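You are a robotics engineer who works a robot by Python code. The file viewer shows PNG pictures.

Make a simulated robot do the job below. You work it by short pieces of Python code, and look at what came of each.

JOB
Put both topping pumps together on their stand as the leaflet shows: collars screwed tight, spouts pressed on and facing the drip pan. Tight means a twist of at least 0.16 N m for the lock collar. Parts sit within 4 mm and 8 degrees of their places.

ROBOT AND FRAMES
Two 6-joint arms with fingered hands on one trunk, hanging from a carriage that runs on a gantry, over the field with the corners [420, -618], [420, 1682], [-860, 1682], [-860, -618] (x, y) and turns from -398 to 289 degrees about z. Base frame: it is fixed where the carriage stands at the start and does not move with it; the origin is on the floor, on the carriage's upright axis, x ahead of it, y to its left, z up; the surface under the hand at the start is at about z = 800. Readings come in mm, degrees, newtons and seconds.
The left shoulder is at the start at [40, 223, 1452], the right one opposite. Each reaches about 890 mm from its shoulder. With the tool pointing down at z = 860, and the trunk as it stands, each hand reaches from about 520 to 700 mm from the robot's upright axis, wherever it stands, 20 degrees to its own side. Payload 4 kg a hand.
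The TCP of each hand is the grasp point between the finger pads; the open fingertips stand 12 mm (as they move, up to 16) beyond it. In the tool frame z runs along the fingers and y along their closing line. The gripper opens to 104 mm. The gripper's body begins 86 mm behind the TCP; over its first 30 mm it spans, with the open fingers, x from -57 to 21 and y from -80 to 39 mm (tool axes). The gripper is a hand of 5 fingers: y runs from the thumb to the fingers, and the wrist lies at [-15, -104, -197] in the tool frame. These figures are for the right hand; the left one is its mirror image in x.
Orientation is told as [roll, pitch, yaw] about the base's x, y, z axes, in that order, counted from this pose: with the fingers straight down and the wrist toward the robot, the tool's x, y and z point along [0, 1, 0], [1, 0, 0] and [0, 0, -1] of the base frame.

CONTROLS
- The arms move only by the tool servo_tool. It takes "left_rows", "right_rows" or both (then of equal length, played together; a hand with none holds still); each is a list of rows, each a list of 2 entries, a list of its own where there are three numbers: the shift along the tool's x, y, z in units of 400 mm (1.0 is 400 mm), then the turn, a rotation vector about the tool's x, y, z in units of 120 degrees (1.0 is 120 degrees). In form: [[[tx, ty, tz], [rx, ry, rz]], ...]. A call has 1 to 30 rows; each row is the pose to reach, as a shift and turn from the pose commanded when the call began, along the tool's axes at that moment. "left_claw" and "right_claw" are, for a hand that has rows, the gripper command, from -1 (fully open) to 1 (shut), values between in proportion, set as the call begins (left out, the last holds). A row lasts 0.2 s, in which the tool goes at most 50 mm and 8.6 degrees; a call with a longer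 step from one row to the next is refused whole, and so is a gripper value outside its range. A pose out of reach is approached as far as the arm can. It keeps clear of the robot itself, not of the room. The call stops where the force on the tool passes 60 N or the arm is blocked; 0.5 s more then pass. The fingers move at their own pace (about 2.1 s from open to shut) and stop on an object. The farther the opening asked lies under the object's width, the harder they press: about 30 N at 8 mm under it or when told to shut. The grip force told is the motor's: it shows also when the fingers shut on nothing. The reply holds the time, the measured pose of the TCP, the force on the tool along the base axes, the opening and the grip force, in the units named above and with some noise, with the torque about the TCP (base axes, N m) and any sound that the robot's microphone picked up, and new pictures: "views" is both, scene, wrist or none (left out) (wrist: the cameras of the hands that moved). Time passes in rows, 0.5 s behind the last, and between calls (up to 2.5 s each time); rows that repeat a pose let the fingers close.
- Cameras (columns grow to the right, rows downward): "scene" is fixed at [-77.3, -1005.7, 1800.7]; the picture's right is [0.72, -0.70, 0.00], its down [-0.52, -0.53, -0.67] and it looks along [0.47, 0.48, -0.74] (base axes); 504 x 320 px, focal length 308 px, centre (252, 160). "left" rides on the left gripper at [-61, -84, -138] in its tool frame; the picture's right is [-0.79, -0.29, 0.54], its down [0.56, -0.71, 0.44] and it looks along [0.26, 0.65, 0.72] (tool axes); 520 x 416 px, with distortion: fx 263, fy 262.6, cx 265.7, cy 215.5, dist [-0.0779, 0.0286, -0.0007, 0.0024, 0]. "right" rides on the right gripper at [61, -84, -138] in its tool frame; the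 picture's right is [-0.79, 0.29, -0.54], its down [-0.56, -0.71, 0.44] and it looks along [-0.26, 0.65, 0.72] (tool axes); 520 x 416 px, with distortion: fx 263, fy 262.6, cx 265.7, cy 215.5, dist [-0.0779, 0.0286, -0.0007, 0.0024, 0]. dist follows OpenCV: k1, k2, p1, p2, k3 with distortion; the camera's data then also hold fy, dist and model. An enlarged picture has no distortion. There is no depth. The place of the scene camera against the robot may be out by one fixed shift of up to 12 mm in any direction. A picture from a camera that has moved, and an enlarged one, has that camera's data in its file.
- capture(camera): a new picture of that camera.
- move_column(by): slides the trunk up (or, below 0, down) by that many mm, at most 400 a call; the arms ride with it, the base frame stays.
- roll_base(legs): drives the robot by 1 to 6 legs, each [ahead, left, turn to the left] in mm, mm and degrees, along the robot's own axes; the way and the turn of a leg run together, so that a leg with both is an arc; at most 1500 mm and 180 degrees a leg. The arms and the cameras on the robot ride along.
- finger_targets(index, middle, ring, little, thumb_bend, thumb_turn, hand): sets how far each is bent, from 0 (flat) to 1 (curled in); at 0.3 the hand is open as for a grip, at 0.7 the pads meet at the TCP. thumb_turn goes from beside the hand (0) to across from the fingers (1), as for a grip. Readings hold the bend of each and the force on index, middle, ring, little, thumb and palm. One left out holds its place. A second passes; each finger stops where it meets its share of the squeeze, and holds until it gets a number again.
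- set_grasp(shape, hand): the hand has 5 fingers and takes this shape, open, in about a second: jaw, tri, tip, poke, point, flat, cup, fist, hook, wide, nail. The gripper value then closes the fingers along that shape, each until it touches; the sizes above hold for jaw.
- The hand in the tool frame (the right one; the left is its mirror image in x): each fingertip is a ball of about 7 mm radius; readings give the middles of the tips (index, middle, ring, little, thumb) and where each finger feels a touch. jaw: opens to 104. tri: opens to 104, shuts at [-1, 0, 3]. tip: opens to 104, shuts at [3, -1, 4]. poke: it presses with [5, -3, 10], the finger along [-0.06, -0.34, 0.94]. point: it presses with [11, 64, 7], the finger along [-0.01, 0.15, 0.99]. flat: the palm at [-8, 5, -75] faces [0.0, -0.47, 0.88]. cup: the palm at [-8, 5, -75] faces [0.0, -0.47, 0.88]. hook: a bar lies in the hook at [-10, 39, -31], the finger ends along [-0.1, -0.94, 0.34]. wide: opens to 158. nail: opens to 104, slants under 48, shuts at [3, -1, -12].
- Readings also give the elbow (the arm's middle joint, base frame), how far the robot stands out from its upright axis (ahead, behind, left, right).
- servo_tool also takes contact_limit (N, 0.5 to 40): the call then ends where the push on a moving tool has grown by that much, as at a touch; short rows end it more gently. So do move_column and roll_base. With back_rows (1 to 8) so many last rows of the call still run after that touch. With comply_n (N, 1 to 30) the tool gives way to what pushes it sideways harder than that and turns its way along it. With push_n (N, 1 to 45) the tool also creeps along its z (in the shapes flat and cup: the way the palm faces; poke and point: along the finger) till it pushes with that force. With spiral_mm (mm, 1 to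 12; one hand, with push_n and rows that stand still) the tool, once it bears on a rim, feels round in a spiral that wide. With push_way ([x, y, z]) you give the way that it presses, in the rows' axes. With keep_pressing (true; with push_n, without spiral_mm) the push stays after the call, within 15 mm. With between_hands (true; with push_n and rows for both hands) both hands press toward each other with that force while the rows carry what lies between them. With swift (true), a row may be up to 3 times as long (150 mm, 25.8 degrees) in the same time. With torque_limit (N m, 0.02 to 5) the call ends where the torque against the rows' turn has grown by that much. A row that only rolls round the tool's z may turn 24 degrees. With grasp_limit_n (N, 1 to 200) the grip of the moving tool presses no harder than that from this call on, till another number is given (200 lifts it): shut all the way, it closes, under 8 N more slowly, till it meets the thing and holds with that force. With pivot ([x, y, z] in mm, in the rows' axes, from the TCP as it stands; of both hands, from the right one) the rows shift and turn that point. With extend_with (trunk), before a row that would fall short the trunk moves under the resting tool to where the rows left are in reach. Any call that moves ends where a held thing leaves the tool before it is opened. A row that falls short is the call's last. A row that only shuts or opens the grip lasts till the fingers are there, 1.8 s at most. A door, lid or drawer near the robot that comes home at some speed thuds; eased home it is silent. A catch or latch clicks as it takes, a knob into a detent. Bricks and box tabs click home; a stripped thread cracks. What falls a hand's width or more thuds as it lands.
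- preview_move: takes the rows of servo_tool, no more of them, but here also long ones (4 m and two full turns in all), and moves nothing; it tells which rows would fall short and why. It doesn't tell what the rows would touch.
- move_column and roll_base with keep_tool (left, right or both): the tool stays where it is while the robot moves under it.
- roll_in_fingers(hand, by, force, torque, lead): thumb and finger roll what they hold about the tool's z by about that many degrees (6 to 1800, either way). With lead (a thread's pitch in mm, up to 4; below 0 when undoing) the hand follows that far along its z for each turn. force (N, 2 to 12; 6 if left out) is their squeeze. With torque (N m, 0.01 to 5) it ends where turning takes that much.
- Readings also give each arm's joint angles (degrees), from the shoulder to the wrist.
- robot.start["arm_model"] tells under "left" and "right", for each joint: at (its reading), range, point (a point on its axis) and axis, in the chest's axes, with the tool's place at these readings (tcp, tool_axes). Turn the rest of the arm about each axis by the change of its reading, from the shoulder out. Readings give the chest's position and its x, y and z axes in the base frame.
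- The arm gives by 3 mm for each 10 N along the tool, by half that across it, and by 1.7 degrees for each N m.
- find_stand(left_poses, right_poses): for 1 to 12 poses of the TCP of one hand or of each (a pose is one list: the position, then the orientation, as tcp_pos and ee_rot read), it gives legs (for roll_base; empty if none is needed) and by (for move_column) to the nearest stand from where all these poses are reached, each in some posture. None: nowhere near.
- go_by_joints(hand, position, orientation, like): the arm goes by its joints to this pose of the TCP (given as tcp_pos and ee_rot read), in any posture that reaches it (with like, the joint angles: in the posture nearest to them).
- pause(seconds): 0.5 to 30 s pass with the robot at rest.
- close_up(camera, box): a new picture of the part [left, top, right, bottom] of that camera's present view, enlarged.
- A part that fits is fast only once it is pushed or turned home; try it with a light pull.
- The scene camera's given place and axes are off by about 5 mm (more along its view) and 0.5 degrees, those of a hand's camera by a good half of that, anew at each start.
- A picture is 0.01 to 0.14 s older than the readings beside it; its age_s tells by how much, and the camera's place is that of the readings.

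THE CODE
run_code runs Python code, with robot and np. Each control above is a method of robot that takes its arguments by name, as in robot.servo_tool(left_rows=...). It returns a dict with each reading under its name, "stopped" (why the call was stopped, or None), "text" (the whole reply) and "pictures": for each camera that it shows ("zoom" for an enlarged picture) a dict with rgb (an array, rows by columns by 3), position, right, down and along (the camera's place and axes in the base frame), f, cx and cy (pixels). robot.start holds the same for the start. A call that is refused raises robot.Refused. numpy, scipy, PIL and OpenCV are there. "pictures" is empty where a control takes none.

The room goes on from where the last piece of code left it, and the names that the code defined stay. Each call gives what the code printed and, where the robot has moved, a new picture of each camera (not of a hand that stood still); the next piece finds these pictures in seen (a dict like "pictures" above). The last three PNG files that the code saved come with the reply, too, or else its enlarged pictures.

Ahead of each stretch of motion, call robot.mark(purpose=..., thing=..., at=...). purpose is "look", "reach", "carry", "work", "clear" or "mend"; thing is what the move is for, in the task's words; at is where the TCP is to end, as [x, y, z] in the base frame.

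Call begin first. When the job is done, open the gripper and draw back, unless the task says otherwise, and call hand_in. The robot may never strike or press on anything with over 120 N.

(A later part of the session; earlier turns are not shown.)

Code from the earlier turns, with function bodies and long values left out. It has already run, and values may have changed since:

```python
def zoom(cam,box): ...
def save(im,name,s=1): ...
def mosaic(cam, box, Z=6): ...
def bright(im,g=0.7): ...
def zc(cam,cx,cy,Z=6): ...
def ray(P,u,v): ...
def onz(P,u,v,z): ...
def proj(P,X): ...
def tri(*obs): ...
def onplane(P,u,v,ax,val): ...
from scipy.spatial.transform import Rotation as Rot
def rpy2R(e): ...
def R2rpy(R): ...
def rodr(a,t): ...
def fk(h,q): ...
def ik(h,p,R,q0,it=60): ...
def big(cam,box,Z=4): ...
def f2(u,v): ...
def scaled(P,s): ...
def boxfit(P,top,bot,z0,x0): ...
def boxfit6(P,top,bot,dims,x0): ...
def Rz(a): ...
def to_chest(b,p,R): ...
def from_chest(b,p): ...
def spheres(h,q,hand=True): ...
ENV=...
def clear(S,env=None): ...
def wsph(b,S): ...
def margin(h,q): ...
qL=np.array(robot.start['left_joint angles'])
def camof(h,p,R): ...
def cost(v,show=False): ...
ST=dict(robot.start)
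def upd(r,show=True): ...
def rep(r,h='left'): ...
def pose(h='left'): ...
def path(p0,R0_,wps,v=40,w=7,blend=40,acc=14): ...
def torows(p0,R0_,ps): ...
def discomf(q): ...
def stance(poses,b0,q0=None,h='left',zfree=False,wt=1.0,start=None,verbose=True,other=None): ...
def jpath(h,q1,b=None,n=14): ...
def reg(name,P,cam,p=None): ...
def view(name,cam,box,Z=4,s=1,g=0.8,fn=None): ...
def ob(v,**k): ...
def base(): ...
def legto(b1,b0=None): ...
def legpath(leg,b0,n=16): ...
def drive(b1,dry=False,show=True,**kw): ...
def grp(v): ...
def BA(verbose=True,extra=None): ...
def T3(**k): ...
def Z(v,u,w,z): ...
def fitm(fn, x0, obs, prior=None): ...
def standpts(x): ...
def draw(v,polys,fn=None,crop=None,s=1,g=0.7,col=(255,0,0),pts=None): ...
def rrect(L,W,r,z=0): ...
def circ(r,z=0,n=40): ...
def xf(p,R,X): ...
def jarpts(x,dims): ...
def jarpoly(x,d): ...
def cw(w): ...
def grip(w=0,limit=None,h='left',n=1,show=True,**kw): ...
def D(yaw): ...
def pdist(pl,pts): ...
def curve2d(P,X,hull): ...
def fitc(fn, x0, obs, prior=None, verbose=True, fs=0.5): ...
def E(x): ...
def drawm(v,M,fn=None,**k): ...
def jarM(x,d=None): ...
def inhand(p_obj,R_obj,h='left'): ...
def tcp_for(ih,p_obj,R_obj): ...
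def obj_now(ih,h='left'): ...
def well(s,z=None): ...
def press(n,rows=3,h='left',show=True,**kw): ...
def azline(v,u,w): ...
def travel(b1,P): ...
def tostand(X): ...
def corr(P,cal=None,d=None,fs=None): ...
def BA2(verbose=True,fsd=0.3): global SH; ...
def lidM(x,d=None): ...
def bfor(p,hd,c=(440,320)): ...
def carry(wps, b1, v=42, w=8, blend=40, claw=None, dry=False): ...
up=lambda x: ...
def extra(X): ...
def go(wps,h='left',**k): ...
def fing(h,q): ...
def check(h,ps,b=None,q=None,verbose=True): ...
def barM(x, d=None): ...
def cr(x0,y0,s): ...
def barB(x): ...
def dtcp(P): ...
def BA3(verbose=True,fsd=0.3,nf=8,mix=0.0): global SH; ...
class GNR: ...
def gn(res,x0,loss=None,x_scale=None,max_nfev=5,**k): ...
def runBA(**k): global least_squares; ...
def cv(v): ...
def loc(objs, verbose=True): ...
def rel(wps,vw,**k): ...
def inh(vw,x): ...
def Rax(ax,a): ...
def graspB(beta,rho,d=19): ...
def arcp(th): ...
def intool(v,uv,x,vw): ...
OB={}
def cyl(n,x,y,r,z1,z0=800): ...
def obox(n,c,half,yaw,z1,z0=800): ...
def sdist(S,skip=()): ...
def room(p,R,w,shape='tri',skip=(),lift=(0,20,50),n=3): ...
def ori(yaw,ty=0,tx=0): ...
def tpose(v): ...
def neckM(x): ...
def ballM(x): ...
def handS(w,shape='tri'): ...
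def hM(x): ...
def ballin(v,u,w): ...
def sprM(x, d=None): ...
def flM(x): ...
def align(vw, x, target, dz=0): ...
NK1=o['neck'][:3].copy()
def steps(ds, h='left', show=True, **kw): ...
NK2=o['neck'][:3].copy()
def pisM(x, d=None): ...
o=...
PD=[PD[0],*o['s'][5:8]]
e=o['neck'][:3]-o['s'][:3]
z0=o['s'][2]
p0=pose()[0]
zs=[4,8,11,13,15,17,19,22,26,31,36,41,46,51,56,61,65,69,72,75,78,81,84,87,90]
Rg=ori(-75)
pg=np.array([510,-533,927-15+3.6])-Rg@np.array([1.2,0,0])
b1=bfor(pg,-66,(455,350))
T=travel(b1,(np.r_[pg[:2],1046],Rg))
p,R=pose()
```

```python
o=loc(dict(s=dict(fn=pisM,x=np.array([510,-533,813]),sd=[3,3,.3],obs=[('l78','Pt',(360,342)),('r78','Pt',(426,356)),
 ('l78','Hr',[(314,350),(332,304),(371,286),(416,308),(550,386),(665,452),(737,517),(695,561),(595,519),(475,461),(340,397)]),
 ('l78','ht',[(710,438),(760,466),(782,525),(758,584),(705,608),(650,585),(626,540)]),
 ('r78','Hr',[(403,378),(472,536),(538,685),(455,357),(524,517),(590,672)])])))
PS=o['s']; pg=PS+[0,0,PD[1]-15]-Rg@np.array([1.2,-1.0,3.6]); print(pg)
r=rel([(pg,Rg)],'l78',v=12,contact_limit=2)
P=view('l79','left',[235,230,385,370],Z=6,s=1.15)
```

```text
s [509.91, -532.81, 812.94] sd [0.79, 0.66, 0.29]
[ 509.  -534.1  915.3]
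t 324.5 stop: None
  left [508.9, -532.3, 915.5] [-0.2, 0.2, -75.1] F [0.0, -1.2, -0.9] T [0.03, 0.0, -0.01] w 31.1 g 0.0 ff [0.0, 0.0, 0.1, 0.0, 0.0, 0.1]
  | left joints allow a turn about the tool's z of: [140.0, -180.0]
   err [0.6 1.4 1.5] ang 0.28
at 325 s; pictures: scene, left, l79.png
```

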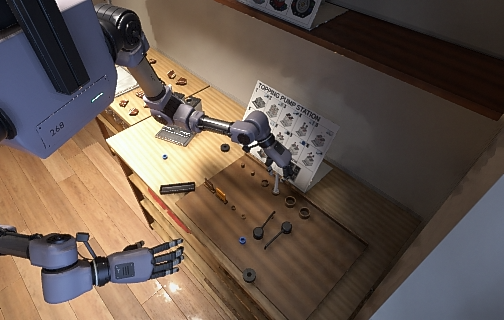

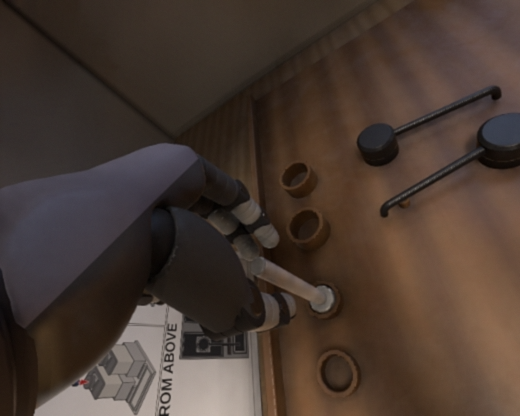

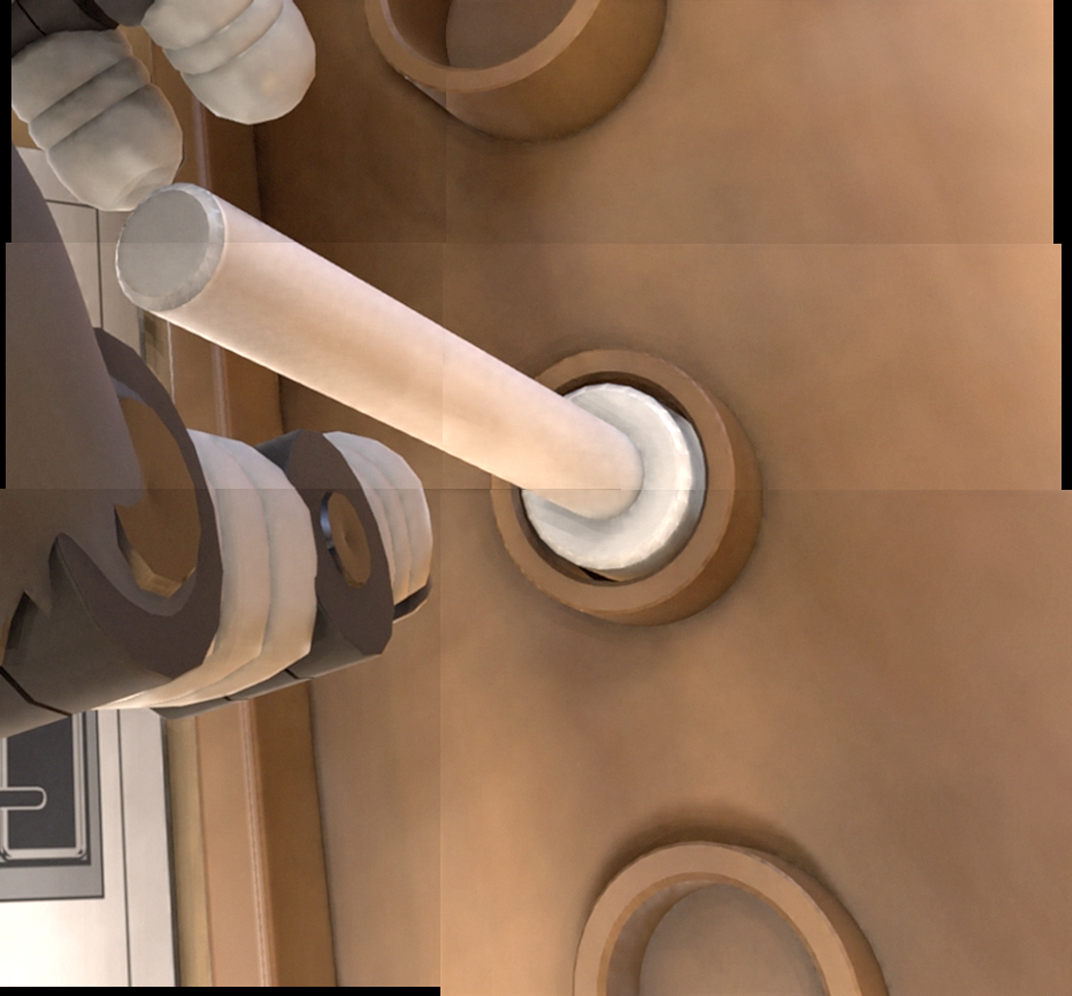

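```python
r=grip(0,limit=8,n=7); print(r['left_fingertips'])
assert r['left_gripper_force']>3 and min(r['left_finger forces'][i] for i in (0,1,4))>1
del OB['rod2']
Rd=ori(-75); hov=(np.r_[NK2[:2],960+16+103]-Rd@np.array([0.5,-1,0]),Rd)
robot.mark(purpose='carry',thing='second piston',at=[522,22,1003])
b1=bfor(hov[0],-66,(455,350)); T=travel(b1,hov); print(b1,T[0]); check('left',[hov,(hov[0]-[0,0,75],Rd)],b1)
p,R=pose()
r=go([(p+[0,0,50],R),T],v=30,acc=5,blend=20,show=False)
assert r['left_gripper_force']>3 and not r['stopped']
drive(b1); print(ST['left_fingertips'])
P=view('l80','left',[235,230,375,360],Z=6,s=1.25)
P=view('r80','right',[95,115,165,225],Z=6,s=1.6)
```

```text
t 326.9 stop: None
  left [508.8, -532.3, 915.8] [-0.2, 0.2, -75.1] F [-0.4, -0.1, 0.1] T [0.0, 0.03, -0.05] w 0.0 g 8.2 ff [6.3, 4.5, 0.1, 0.0, 9.9, 0.1]
  | left_touch: [[-1.8, 5.5, 5.2], [6.5, 5.5, 3.4], -, -, [1.4, -4.3, 4.0]]
  | left joints allow a turn about the tool's z of: [140.0, -180.0]
[[-6.6, 8.1, 4.9], [10.2, 9.3, 3.7], [27.2, -6.5, -64.3], [41.8, -8.4, -68.7], [1.0, -9.0, 5.0]]
[  17.2  295.4  -66.  1453. ] [ 504.9 -528.7 1079. ]
check left n 2 ikerr 0.1 margin 20 dq 25 j2min 23 clear (58.0, 'shelf', 13) q [ -4.9  23.2   0.  114.2  23.8 -70.3   0.8]
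   err [-1.2 -2.1 -1.2] ang 0.38
leg [-494.7  235.1    0.4] {'left': (59.0, 'shelf', 13), 'right': (257.0, 'table', 25)} ymin -252 tcp max x 521 end [ 520.9   20.  1077.8]
t 332.9 stop: None
  left [519.2, 26.4, 1077.6] [0.4, -0.4, -74.3] F [1.0, 0.1, -0.5] T [-0.01, 0.03, 0.01] w 0.0 g 7.7 ff [6.3, 5.1, 0.0, 0.0, 9.1, 0.0]
  | left_touch: [[-1.6, 4.9, 3.5], [7.2, 6.4, 3.4], -, -, [1.2, -3.7, 4.1]]
[[-6.6, 8.1, 4.9], [10.2, 9.3, 3.7], [26.6, -5.6, -66.6], [42.8, -7.3, -70.4], [1.1, -9.3, 3.8]]
at 333 s; pictures: scene, right, left, l80.png, r80.png
```

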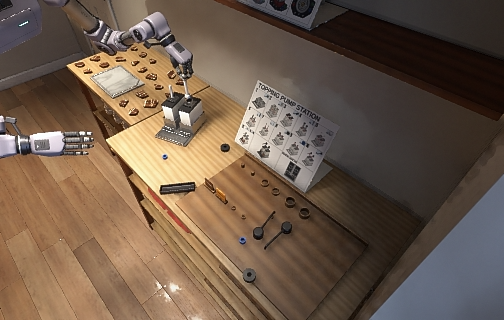

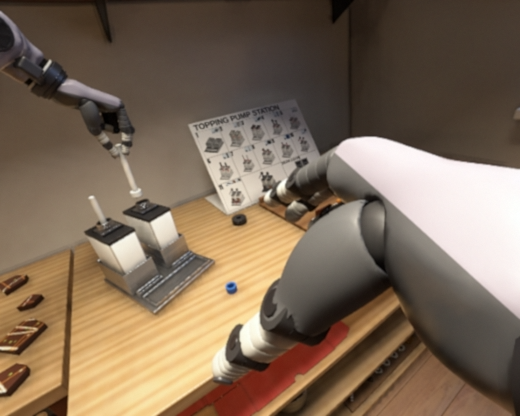

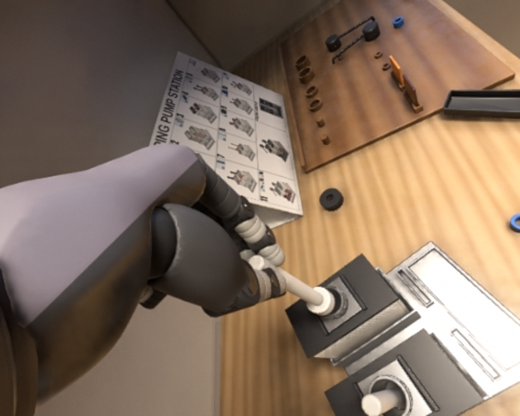

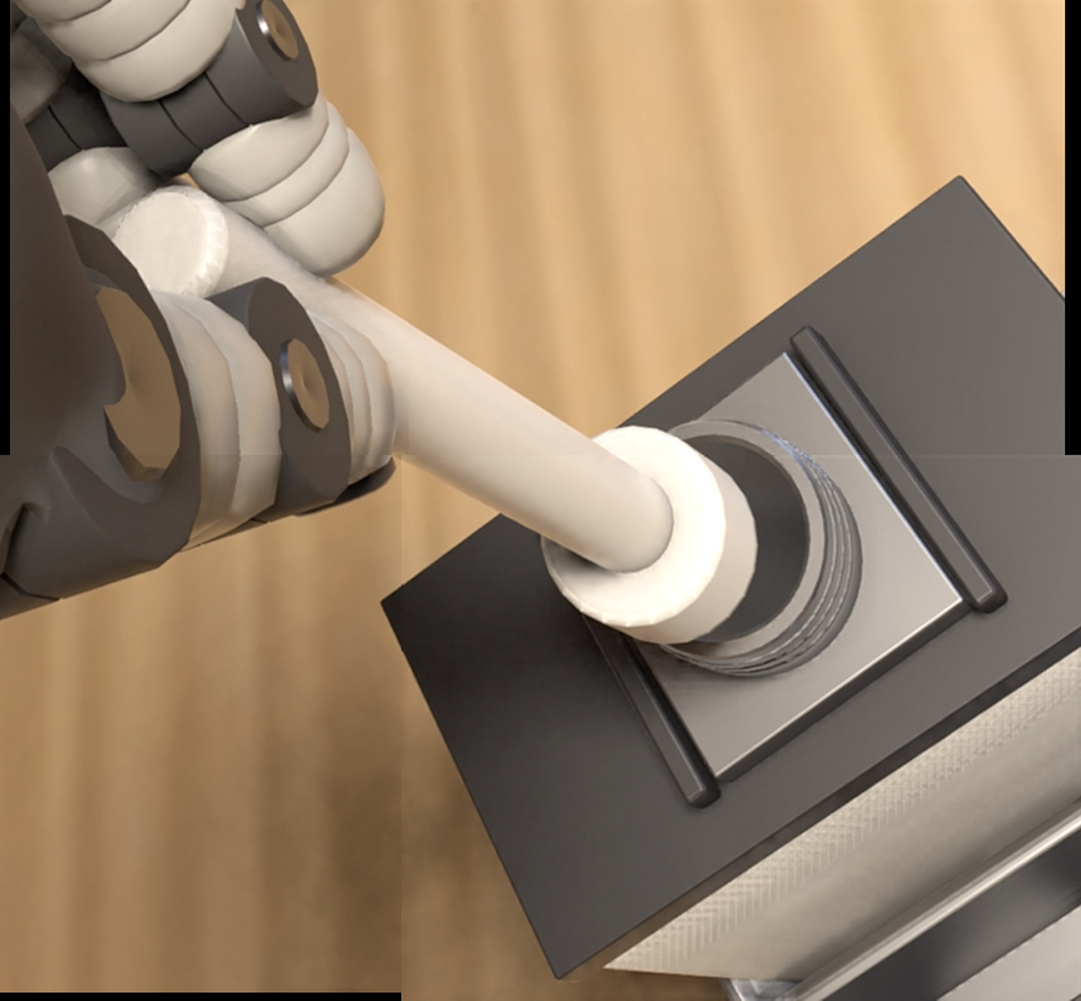

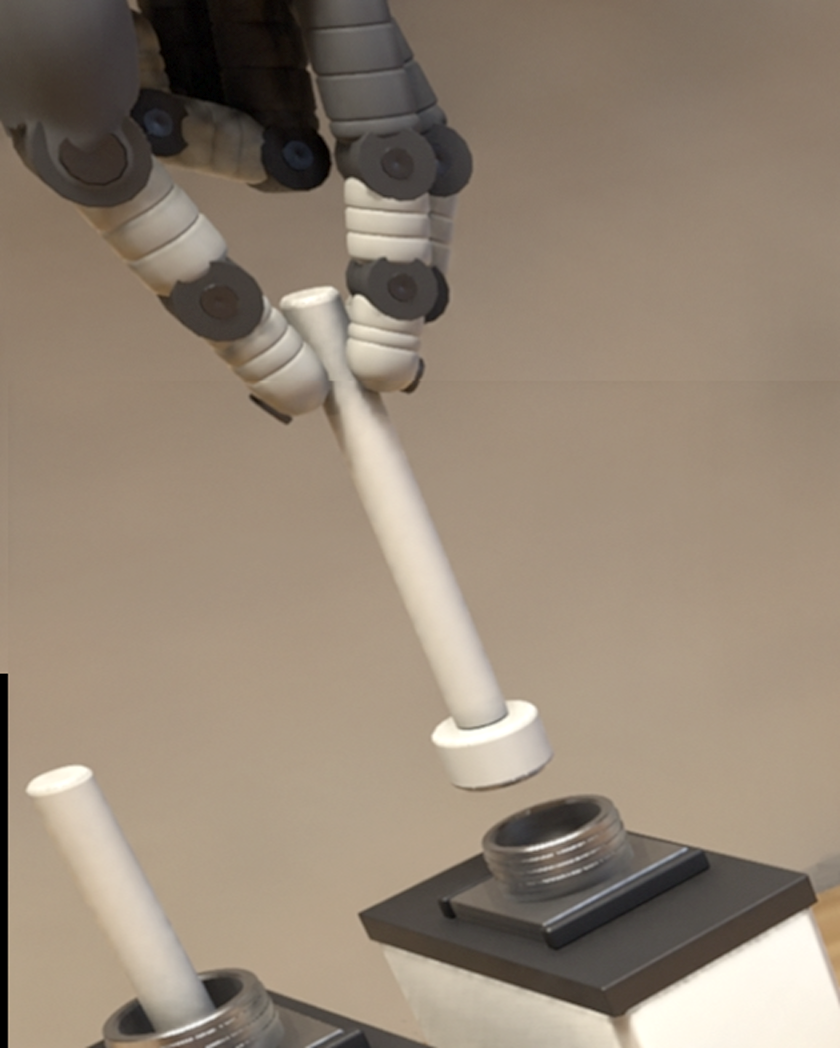

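```python
p,R=pose()
o=loc(dict(neck=dict(fn=flM,x=np.r_[NK2,22.9],sd=[2,2,0.5,1],obs=[('l80','lip',[(810,535),(799,587),(762,629),(715,642),(787,463),(742,438)]),('l80','Pfr',(785,353)),('l80','Pfl',(962,599)),('l80','Pbl',(718,775)),('r80','Pc',(549,825)),('r80','Hn',[(482,848),(492,881),(622,817),(633,850)])]),
 s=dict(fn=pisM,x=np.r_[p-[0,0,103],0,0],obs=[('l80','Pt',(166,247)),('r80','Pt',(309,297)),
 ('l80','Hr',[(113,238),(138,203),(183,184),(380,304),(500,381),(620,459),(672,520),(625,571),(540,534),(420,466)]),
 ('l80','Hh',[(635,426),(685,441),(738,482),(757,545),(738,606),(677,644),(617,629),(563,594),(541,545),(600,433)]),('l80','ht',[(725,525),(707,588),(662,621),(712,472)]),
 ('r80','Hr',[(281,316),(352,475),(400,590),(451,714),(387,408),(444,548),(503,692)]),
 ('r80','Hh',[(431,738),(440,760),(450,784),(482,790),(522,778),(553,753),(545,730),(536,706)])])))
print(o['s'][:3]-o['neck'][:3])
P=view('l80b','left',[305,175,357,222],Z=6,s=2)
P=view('r80b','right',[222,205,257,235],Z=6,s=2)
```

```text
big res neck r80 Hn [-0.1 -1.1 -0.6 -0. ]
neck [522.71, 23.45, 960.34, 22.91] sd [0.74, 0.64, 0.44, 0.35]
s [523.44, 27.74, 976.51, 0.62, -1.9] sd [0.72, 0.63, 0.54, 0.13, 0.19]
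[ 0.7  4.3 16.2]
at 333 s; pictures: l80b.png, r80b.png
```

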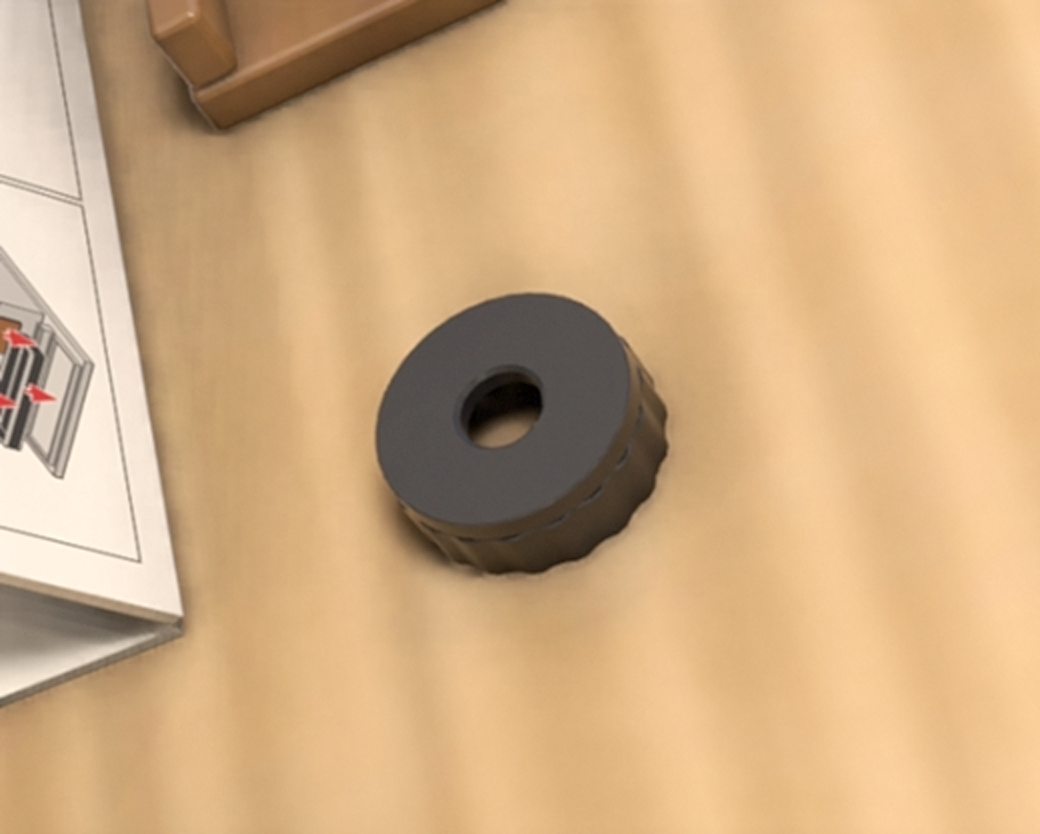

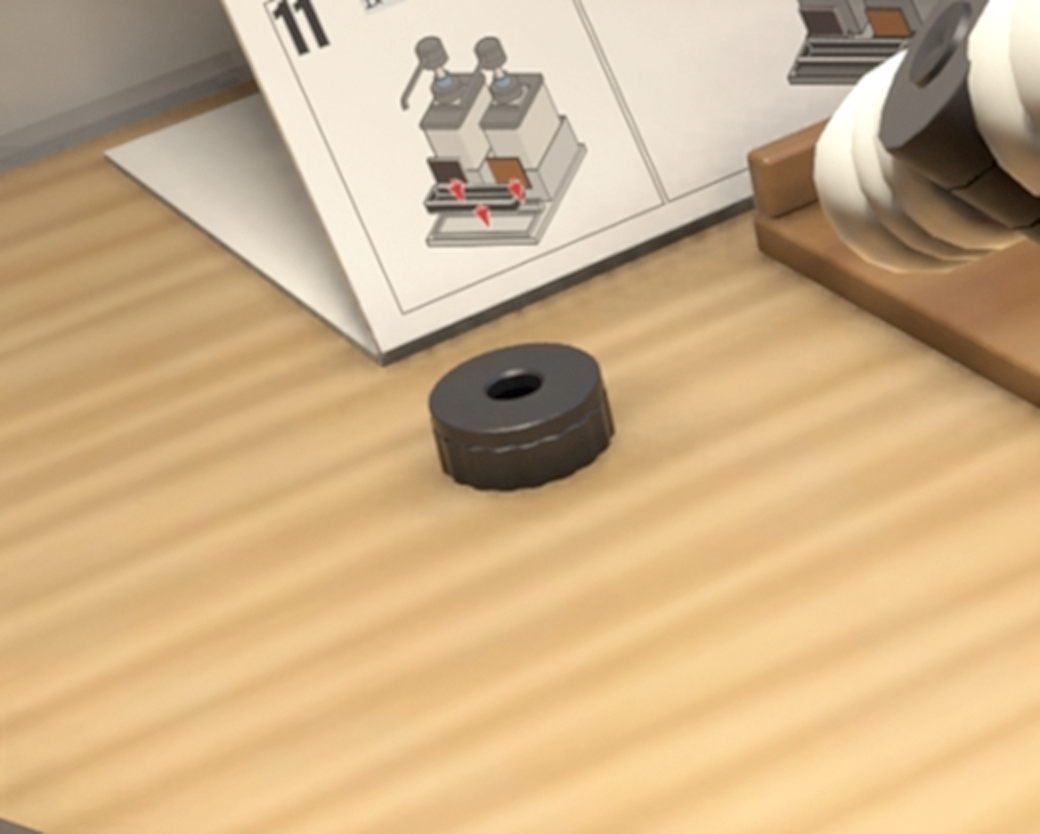

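```python
NK2=o['neck'][:3].copy(); pa,Ra=align('l80',o['s'],NK2,0); z0=o['s'][2]; p0=pose()[0]
pt,Rt=tpose('l80'); p,R=pose()
Rn=Ra@Rt.T@R; pn=pa+p-pt
ps=[(p+(pn+[0,0,8]-p)*k,Rot.from_rotvec(Rot.from_matrix(Rn@R.T).as_rotvec()*k).as_matrix()@R) for k in (0.35,0.75,1)]+[(pn+[0,0,z],Rn) for z in (5,3,1,-1,-3,-6,-10,-15,-20,-25,-30,-35,-40,-45,-50,-54,-57,-60,-63,-66,-69)]
r=upd(robot.servo_tool(left_rows=torows(p,R,ps),contact_limit=2))
print('head bottom about',z0+pose()[0][2]-p0[2])
P=view('l81','left',[235,230,375,360],Z=6,s=1.0)
P=view('r81','right',[75,145,175,245],Z=6,s=1.6)
```

```text
t 337.9 stop: stopped in row 22 (left hand): the force on the tool changed by as much as was asked; the commanded pose now lies on the row's line, as far along as the tool got
  left [521.9, 24.1, 1004.1] [-1.6, -0.3, -74.3] F [-0.7, 0.6, 0.0] T [-0.02, 0.03, 0.0] w 0.0 g 7.6 ff [6.4, 5.6, 0.0, 0.0, 9.3, 0.0]
  | left_touch: [[-1.9, 6.3, 4.3], [7.5, 6.2, 3.5], -, -, [0.3, -4.3, 4.6]]
  | left joints allow a turn about the tool's z of: [100.0, -120.0]
  | stopped in row 22 (left hand): the force on the tool changed by as much as was asked; the commanded pose now lies on the row's line, as far along as the tool got
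head bottom about 903.0134601618186
at 338 s; pictures: scene, left, l81.png, r81.png
```

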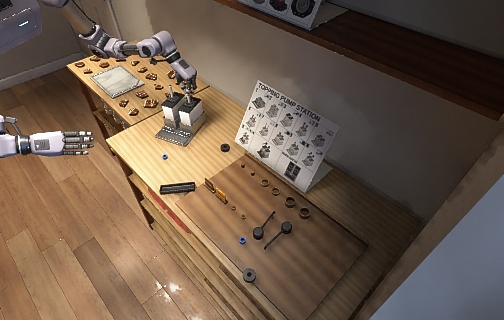

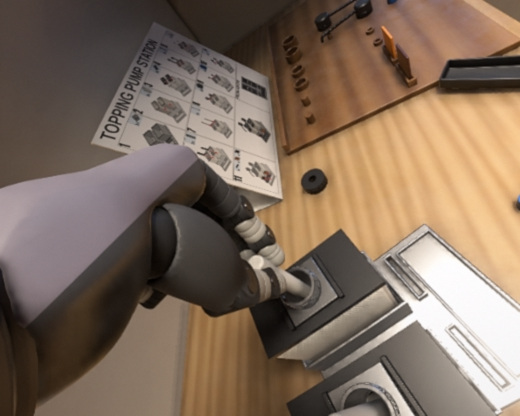

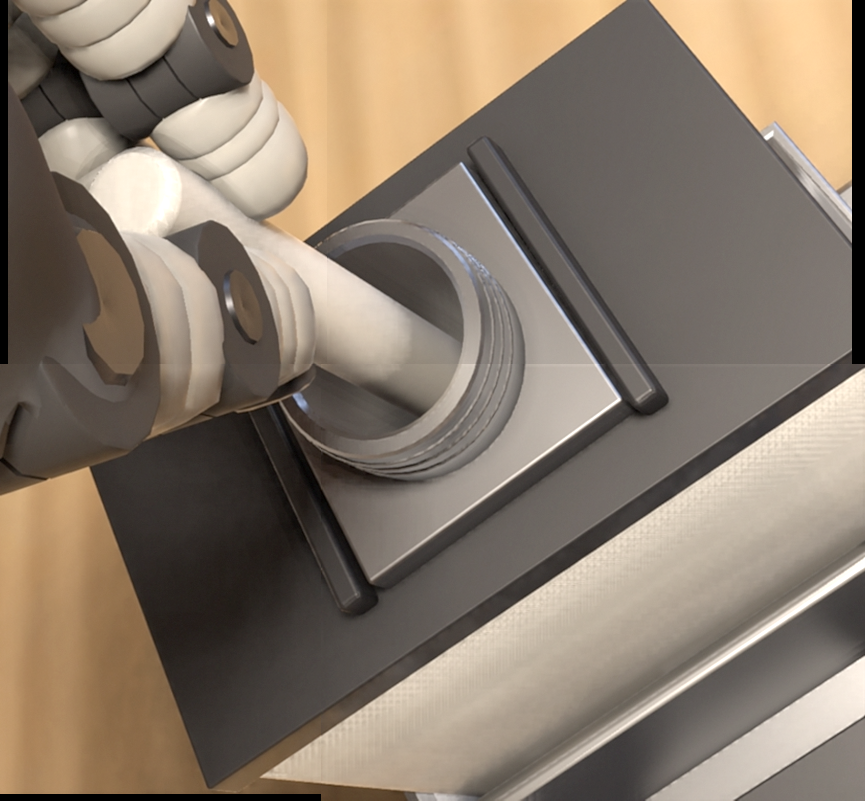

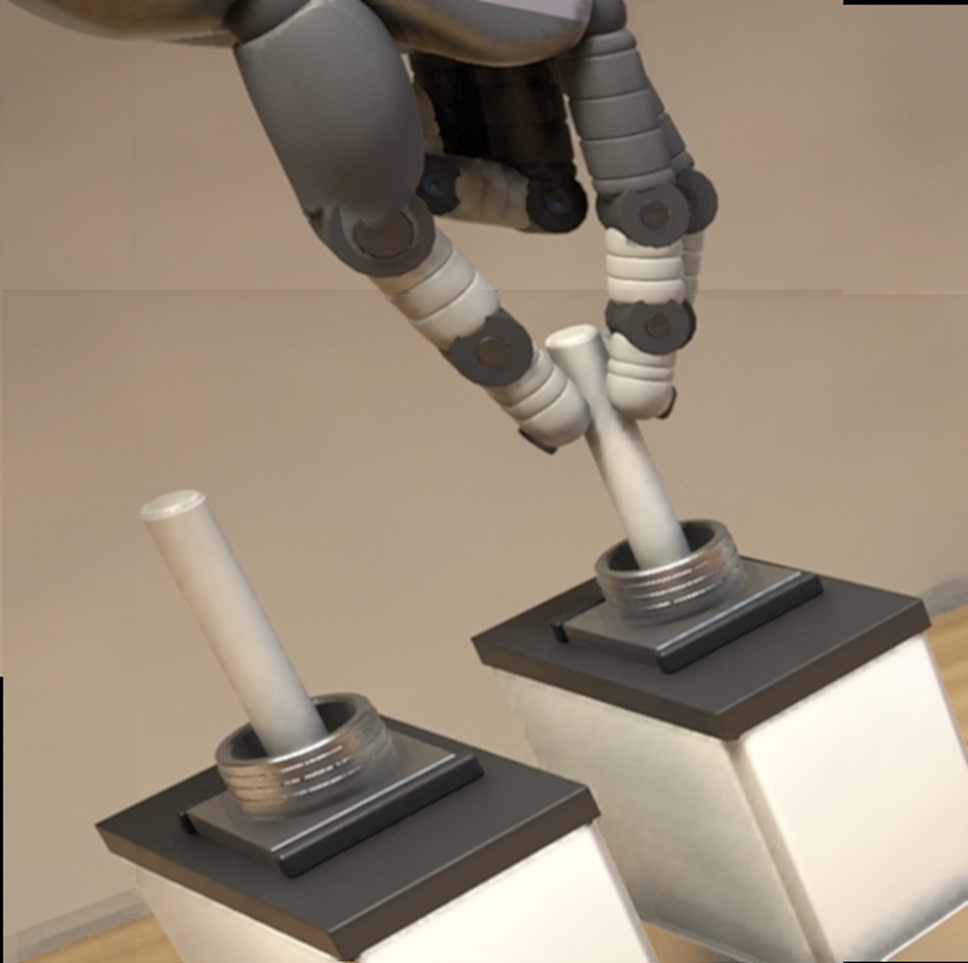

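```python
robot.mark(purpose='clear',thing='second piston',at=[522,24,1046])
r=grip(33,n=3)
P=view('r82','right',[75,145,175,245],Z=6,s=1.6)
P=view('r82b','right',[92,214,122,236],Z=6,s=2)
P=view('l82','left',[235,230,375,360],Z=6,s=1.25)
```

```text
t 339.8 stop: None
  left [521.9, 24.2, 1004.0] [-1.7, -0.3, -74.3] F [0.3, 0.0, 0.2] T [-0.01, -0.01, 0.0] w 32.8 g 0.0 ff [0.1, 0.1, 0.1, 0.0, 0.0, 0.1]
  | left joints allow a turn about the tool's z of: [100.0, -120.0]
at 340 s; pictures: scene, left, r82.png, r82b.png, l82.png
```

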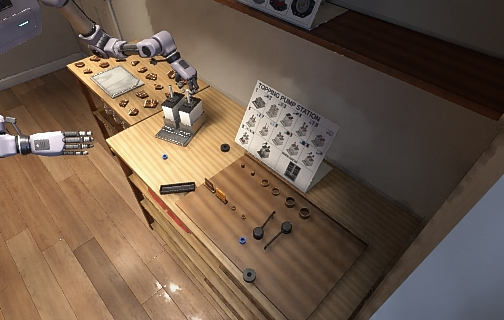

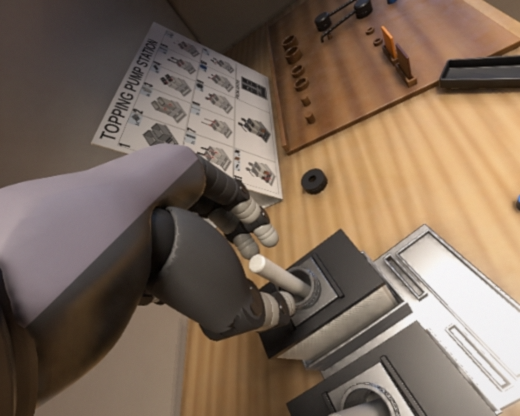

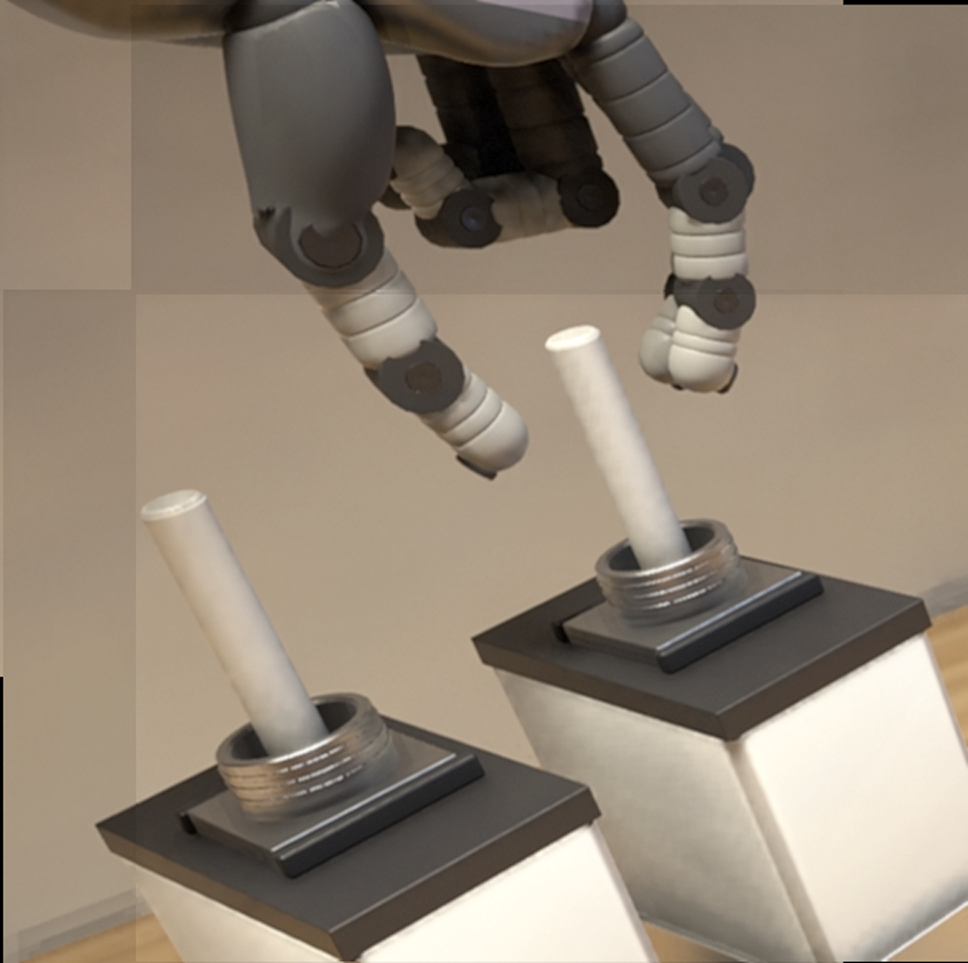

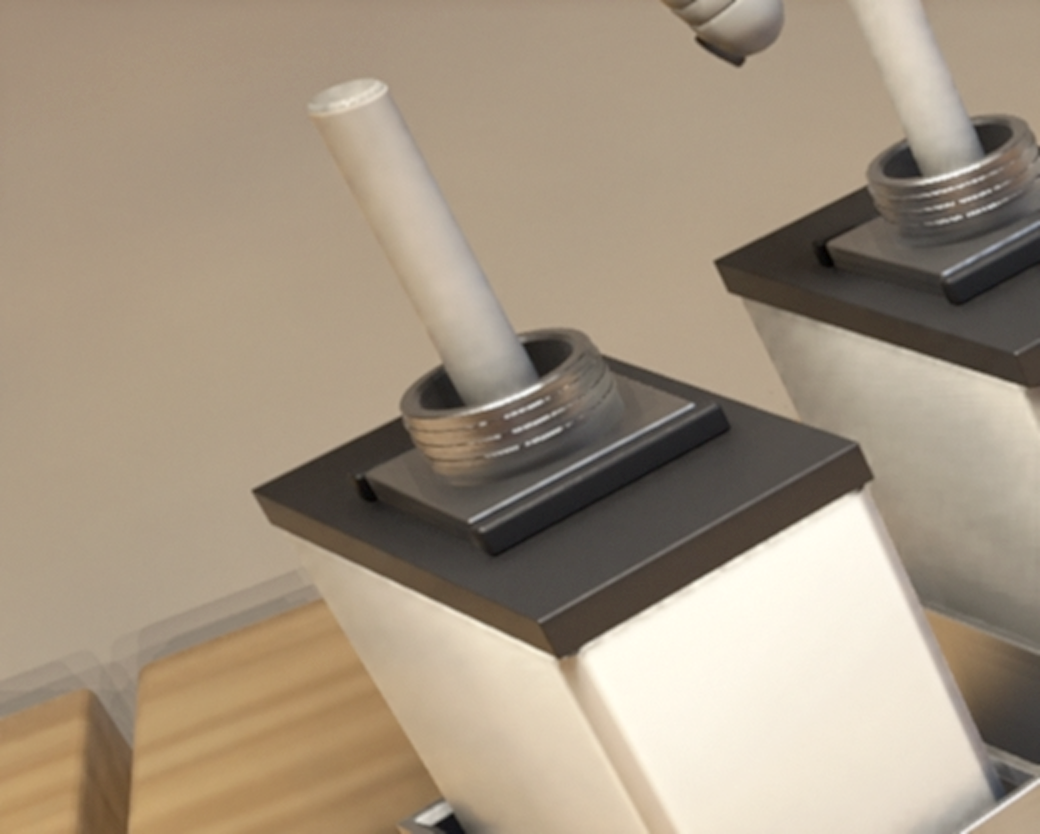

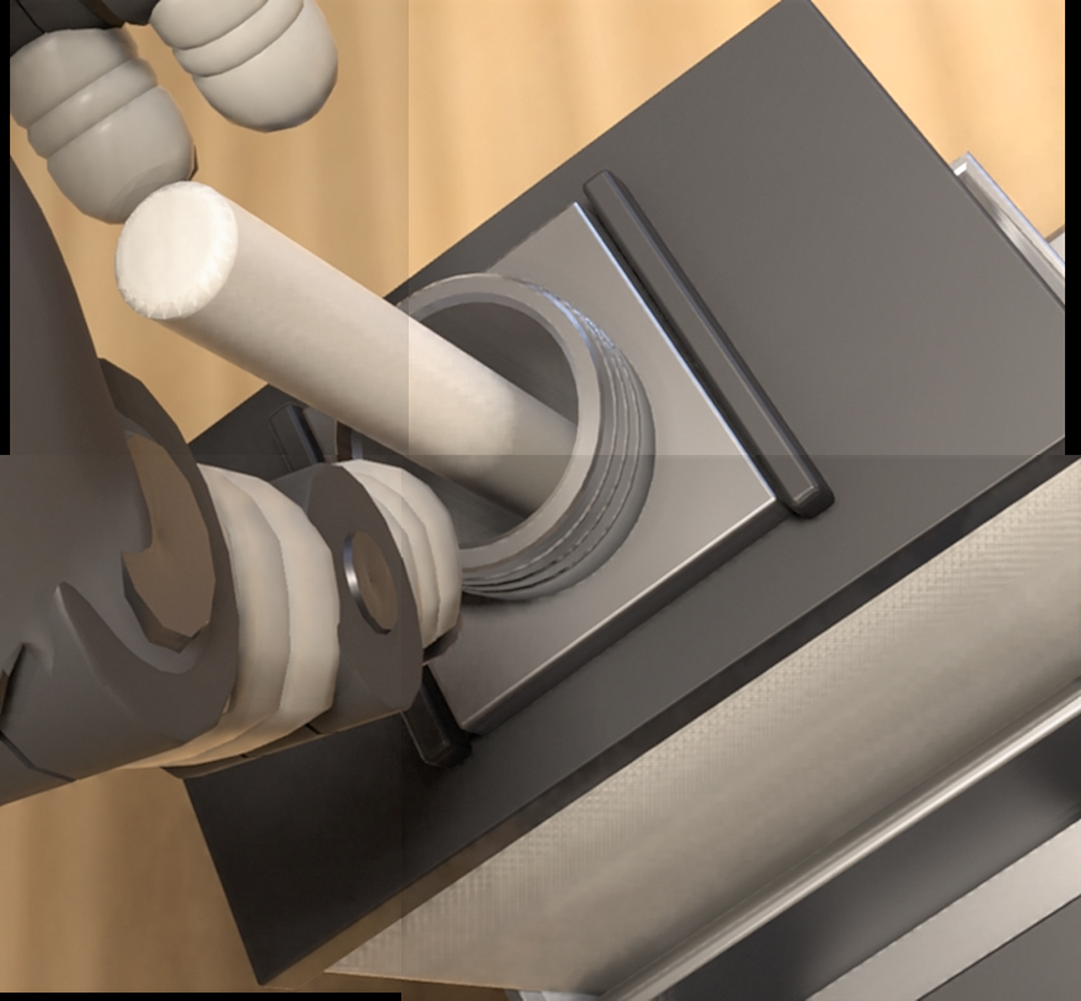

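```python
o=loc(dict(n2=dict(fn=flM,x=np.r_[NK2,22.9],sd=[1,1,0.5,1],obs=[('l82','Pfr',(576,204)),('l82','Pfl',(774,500)),('l82','Pbl',(463,729)),('r82','Pc',(662,548))]),
 n1=dict(fn=flM,x=np.r_[NK1,21.3],sd=[1,1,0.5,1],obs=[('r82','Pc',(299,731))]),
 t2=dict(fn=ballM,x=np.r_[NK2[:2],1014],sd=[5,5,5],obs=[('l82','Pc',(170,247)),('r82','Pc',(572,338))]),
 t1=dict(fn=ballM,x=np.r_[NK1[:2],1014],sd=[1.5,1.5,5],obs=[('r82','Pc',(173,504))])))
print('rod heights over the neck',o['t1']-o['n1'][:3],o['t2']-o['n2'][:3])
CD=[21.0,16.0,22.0,7.3]
def colM(x,d=None):
    # origin: middle of the top face
    d=CD if d is None else d; R=E(np.r_[x[3:5],0]) if len(x)>3 else np.eye(3); f=lambda X:xf(x[:3],R,X)
    return dict(top=f(circ(d[0],0)),H=f(np.r_[circ(d[0],0),circ(d[2],-4.5),circ(d[2],-d[1])]),hole=f(circ(d[3],0)),Pc=f([[0,0,0]]))
x=fitc(lambda x,v:colM(x[:3],x[3:]),[533,-200,818,21,16,22,7.3],[('l80b','top',[(377,430),(410,350),(470,305),(540,293),(600,315),(630,370),(615,450),(560,505),(480,526),(410,505)]),('l80b','hole',[(453,420),(475,378),(515,365),(545,395),(530,432),(490,450)]),('l80b','H',[(668,425),(650,492),(615,536),(545,572),(485,573),(640,362)]),
 ('r80b','top',[(429,403),(460,365),(540,342),(600,365),(570,408),(490,431)]),('r80b','Pc',(514,384)),('r80b','H',[(441,470),(490,490),(560,478),(612,435),(606,390),(434,435)])])
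CD=list(x[3:]); C1=x[:3]
ENV['rodR']=([511,12,950],[534,35,1016])
```

```text
n2 [522.72, 23.32, 960.28, 22.91] sd [0.63, 0.5, 0.41, 0.36]
n1 [489.42, 106.18, 959.59, 21.3] sd [0.92, 0.55, 0.42, 1.0]
t2 [523.41, 23.15, 1014.8] sd [0.82, 0.57, 0.63]
t1 [489.26, 107.09, 1014.76] sd [1.49, 0.58, 0.69]
rod heights over the neck [-0.2  0.9 55.2] [ 0.7 -0.2 54.5]
fit [533.39, -199.72, 816.76, 20.94, 15.83, 21.38, 7.59] sd [0.13, 0.14, 0.2, 0.11, 0.31, 0.16, 0.14] 
 res [-0.3, 0.0, 0.1, -0.2, -0.2, 0.0, 1.0, 1.1, 0.1, -0.2, 0.1, -0.0, -0.0, -0.2, 0.0, 0.1, 0.0, 0.1, -0.3, -0.3, -0.3, 0.1, -0.6, -0.2, 0.3, 0.5, -0.3, -0.3, -0.2, 0.7, -0.1, 0.2, 0.2, 0.1, -0.1, 0.5]
at 340 s; pictures: none, as the robot has not moved
```

```python
for nm,NK in (('R',NK2),('L',NK1)):
  for hd,c in ((-66,(455,350)),(-50,(470,320)),(-40,(480,300))):
    bb=bfor(NK,hd,c); print(nm,bb)
    for sgn in (1,-1):
        q=np.array(ST['left_joint angles']); out=[]
        for yaw in np.arange(hd-10,hd-10+sgn*125,sgn*15):
            p=np.r_[NK[:2],959]; R=ori(yaw)
            q,e=ik('left',*to_chest(bb,p,R),q); S=wsph(bb,spheres('left',q)); env={k:v for k,v in ENV.items() if k not in ('rodR' if nm=='R' else 'rodL','neck1' if nm=='L' else 'neck2','jars')}
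            cl=clear(S,env); out.append('%d:m%d,j2 %d,%s%d'%(yaw,margin('left',q),q[1],cl[1][:5],cl[0])+(' E' if e>2 else ''))
        print('   ',' | '.join(out))
```

```text
R [  17.9  296.8  -66.  1453. ]
    -76:m36,j2 20,rodL32 | -61:m36,j2 14,rodL27 | -46:m31,j2 8,rodL25 | -31:m26,j2 3,rodL25 | -16:m23,j2 0,rodL27 | -1:m20,j2 -2,rodL31 | 14:m19,j2 -3,rodL26 | 29:m17,j2 -3,rodL20 | 44:m10,j2 -3,rodL16
    -76:m36,j2 20,rodL32 | -91:m38,j2 25,rodL37 | -106:m41,j2 28,rodL43 | -121:m38,j2 29,rodL50 | -136:m28,j2 29,brack39 | -151:m18,j2 27,brack19 | -166:m8,j2 23,brack11 | -181:m0,j2 20,brack14 | -196:m0,j2 16,brack17 E
R [ -24.5  177.8  -50.  1453. ]
    -60:m36,j2 13,rodL27 | -45:m30,j2 7,rodL25 | -30:m25,j2 2,rodL25 | -15:m21,j2 -1,rodL27 | 0:m18,j2 -4,rodL31 | 15:m16,j2 -6,rodL26 | 30:m15,j2 -7,rodL20 | 45:m15,j2 -7,rodL16 | 60:m10,j2 -7,rodL14
    -60:m36,j2 13,rodL27 | -75:m39,j2 18,rodL31 | -90:m42,j2 22,rodL37 | -105:m35,j2 23,rodL43 | -120:m26,j2 23,rodL49 | -135:m17,j2 22,brack30 | -150:m7,j2 19,brack12 | -165:m0,j2 16,brack7 | -180:m0,j2 12,brack10 E
R [ -37.8  102.2  -40.  1453. ]
    -50:m32,j2 9,rodL25 | -35:m26,j2 3,rodL25 | -20:m21,j2 -1,rodL26 | -5:m17,j2 -5,rodL30 | 10:m15,j2 -7,rodL28 | 25:m13,j2 -9,rodL22 | 40:m12,j2 -10,rodL17 | 55:m12,j2 -10,rodL15 | 70:m10,j2 -9,rodL14
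    -50:m32,j2 9,rodL25 | -65:m37,j2 14,rodL28 | -80:m40,j2 18,rodL33 | -95:m34,j2 20,rodL39 | -110:m25,j2 20,rodL45 | -125:m16,j2 18,brack39 | -140:m7,j2 16,brack16 | -155:m0,j2 13,brack5 | -170:m0,j2 10,brack4 E
L [ -15.5  379.3  -66.  1453. ]
    -76:m36,j2 20,rodR21 | -61:m36,j2 14,rodR26 | -46:m31,j2 8,rodR33 | -31:m26,j2 3,rodR39 | -16:m23,j2 0,rodR45 | -1:m20,j2 -2,rodR51 | 14:m19,j2 -3,rodR56 | 29:m17,j2 -3,rodR59 | 44:m10,j2 -3,rodR55
    -76:m36,j2 20,rodR21 | -91:m38,j2 25,rodR16 | -106:m41,j2 28,rodR13 | -121:m38,j2 29,rodR13 | -136:m28,j2 29,rodR15 | -151:m18,j2 27,rodR20 | -166:m8,j2 23,rodR25 | -181:m0,j2 20,rodR29 | -196:m0,j2 16,rodR15 E
L [ -57.9  260.3  -50.  1453. ]
    -60:m36,j2 13,rodR27 | -45:m30,j2 7,rodR33 | -30:m25,j2 2,rodR40 | -15:m21,j2 -1,rodR46 | 0:m18,j2 -4,rodR51 | 15:m16,j2 -6,rodR56 | 30:m15,j2 -7,rodR59 | 45:m15,j2 -7,rodR54 | 60:m10,j2 -7,rodR48
    -60:m36,j2 13,rodR27 | -75:m39,j2 18,rodR21 | -90:m42,j2 22,rodR16 | -105:m35,j2 23,rodR14 | -120:m26,j2 23,rodR13 | -135:m17,j2 22,rodR15 | -150:m7,j2 19,rodR19 | -165:m0,j2 16,rodR25 | -180:m0,j2 12,rodR14 E
L [ -71.2  184.7  -40.  1453. ]
    -50:m32,j2 9,rodR31 | -35:m26,j2 3,rodR37 | -20:m21,j2 -1,rodR44 | -5:m17,j2 -5,rodR50 | 10:m15,j2 -7,rodR54 | 25:m13,j2 -9,rodR58 | 40:m12,j2 -10,rodR56 | 55:m12,j2 -10,rodR50 | 70:m10,j2 -9,rodR44
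    -50:m32,j2 9,rodR31 | -65:m37,j2 14,rodR25 | -80:m40,j2 18,rodR19 | -95:m34,j2 20,rodR15 | -110:m25,j2 20,rodR13 | -125:m16,j2 18,rodR14 | -140:m7,j2 16,rodR16 | -155:m0,j2 13,rodR21 | -170:m0,j2 10,rodR12 E
at 340 s; pictures: none, as the robot has not moved
```

```python
def yawrange(NK,hd,c,nm,z=959):
    bb=bfor(NK,hd,c); env={k:v for k,v in ENV.items() if k not in ('rodR','rodL','neck1','neck2','jars')}; lim=[]
    for sgn in (1,-1):
        q=np.array(qL,float); last=None
        for yaw in np.arange(hd-10,hd-10+sgn*150,sgn*5):
            q,e=ik('left',*to_chest(bb,np.r_[NK[:2],z],ori(yaw)),q); cl=clear(wsph(bb,spheres('left',q)),env)
            if e>2 or margin('left',q)<14 or q[1]<3 or cl[0]<25: break
            last=yaw
        lim.append(last)
    return lim
for hd in (-60,-70,-80):
    print(hd,[(c,yawrange(NK2,hd,c,'R'),yawrange(NK1,hd,c,'L')) for c in ((455,350),(450,390),(480,390),(500,370),(430,420),(480,420))])
cyl('rodL',*NK1[:2],6,1015); cyl('rodR',*NK2[:2],6,1015)
for nm,NK,sk in (('R',NK2,'rodR'),('L',NK1,'rodL')):
    print(nm,min((room(np.r_[NK[:2],958],ori(y),56,'tri',skip=(sk,),lift=(0,),n=1)[0]+(y,) for y in range(-160,50,10))))
print(room(np.r_[NK2[:2],958],ori(-75),38,'tri',lift=(0,),n=2))
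```

```text
-60 [((455, 350), [np.int64(-25), np.int64(-140)], [np.int64(-25), np.int64(-150)]), ((450, 390), [np.int64(10), np.int64(-140)], [np.int64(10), np.int64(-150)]), ((480, 390), [np.int64(10), np.int64(-135)], [np.int64(10), np.int64(-150)]), ((500, 370), [np.int64(-10), np.int64(-135)], [np.int64(-10), np.int64(-150)]), ((430, 420), [np.int64(40), np.int64(-140)], [np.int64(40), np.int64(-150)]), ((480, 420), [np.int64(45), np.int64(-135)], [np.int64(45), np.int64(-150)])]
-70 [((455, 350), [np.int64(-35), np.int64(-145)], [np.int64(-35), np.int64(-160)]), ((450, 390), [np.int64(0), np.int64(-145)], [np.int64(0), np.int64(-160)]), ((480, 390), [np.int64(0), np.int64(-145)], [np.int64(0), np.int64(-160)]), ((500, 370), [np.int64(-20), np.int64(-145)], [np.int64(-20), np.int64(-160)]), ((430, 420), [np.int64(30), np.int64(-145)], [np.int64(30), np.int64(-160)]), ((480, 420), [np.int64(35), np.int64(-140)], [np.int64(35), np.int64(-160)])]
-80 [((455, 350), [np.int64(-45), np.int64(-150)], [np.int64(-45), np.int64(-170)]), ((450, 390), [np.int64(-10), np.int64(-150)], [np.int64(-10), np.int64(-170)]), ((480, 390), [np.int64(-10), np.int64(-150)], [np.int64(-10), np.int64(-170)]), ((500, 370), [np.int64(-30), np.int64(-150)], [np.int64(-30), np.int64(-170)]), ((430, 420), [np.int64(20), np.int64(-150)], [np.int64(20), np.int64(-170)]), ((480, 420), [np.int64(25), np.int64(-145)], [np.int64(25), np.int64(-170)])]
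R (23.8, 'rodL', -70)
L (25.3, 'rodR', -150)
[(8.7, 'rodR'), (27.3, 'rodL')]
at 340 s; pictures: none, as the robot has not moved
```

```python
CS=(450,425)
Rg=ori(-70); pg=np.r_[C1[:2],802+14.0]-Rg@np.array([1,0,0]); print(room(pg,Rg,58,'tri',skip=('collar1',)))
robot.mark(purpose='reach',thing='first lock collar',at=[float(v) for v in pg])
b1=bfor(pg,-66,(455,380)); T=travel(b1,(np.r_[pg[:2],1046],Rg)); print(b1,T[0]); check('left',[(pg+[0,0,200],Rg),(pg,Rg)],b1)
p,R=pose(); r=go([(p+[0,0,32],R),T],v=20,blend=8,show=False,claw=cw(58))
drive(b1,show=False)
r=go([(pg+[0,0,42],Rg)],v=34,acc=11)
P=view('l83','left',[235,230,385,370],Z=6,s=1.15)
P=view('r83','right',[105,210,185,290],Z=6,s=1.7)
```

```text
[(31.9, 'leaflet'), (49.6, 'rail'), (57.2, 'rodR')]
[   0.2   61.   -66.  1453. ] [ 545.8   41.5 1046. ]
check left n 2 ikerr 0.0 margin 30 dq 37 j2min 15 clear (25.0, 'leaf1', 18) q [ -0.9  15.4   0.   77.1  22.8 -40.  -11.4]
   err [-1.4 -0.1  0.7] ang 0.23
leg [ 212.6 -108.3   -0.3] {'left': (19.0, 'rodR', 27), 'right': (257.0, 'table', 25)} ymin 61 tcp max x 544 end [ 531.1 -200.2 1046.7]
t 345.4 stop: None
  left [532.0, -200.9, 856.7] [0.0, 0.0, -69.9] F [0.7, 0.5, 0.1] T [-0.01, -0.03, -0.02] w 55.9 g 0.0 ff [0.0, 0.0, 0.1, 0.0, 0.0, 0.0]
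  | left joints allow a turn about the tool's z of: [110.0, -170.0]
   err [-0.4 -0.8 -1.3] ang 0.10
at 345 s; pictures: scene, right, left, l83.png, r83.png
```

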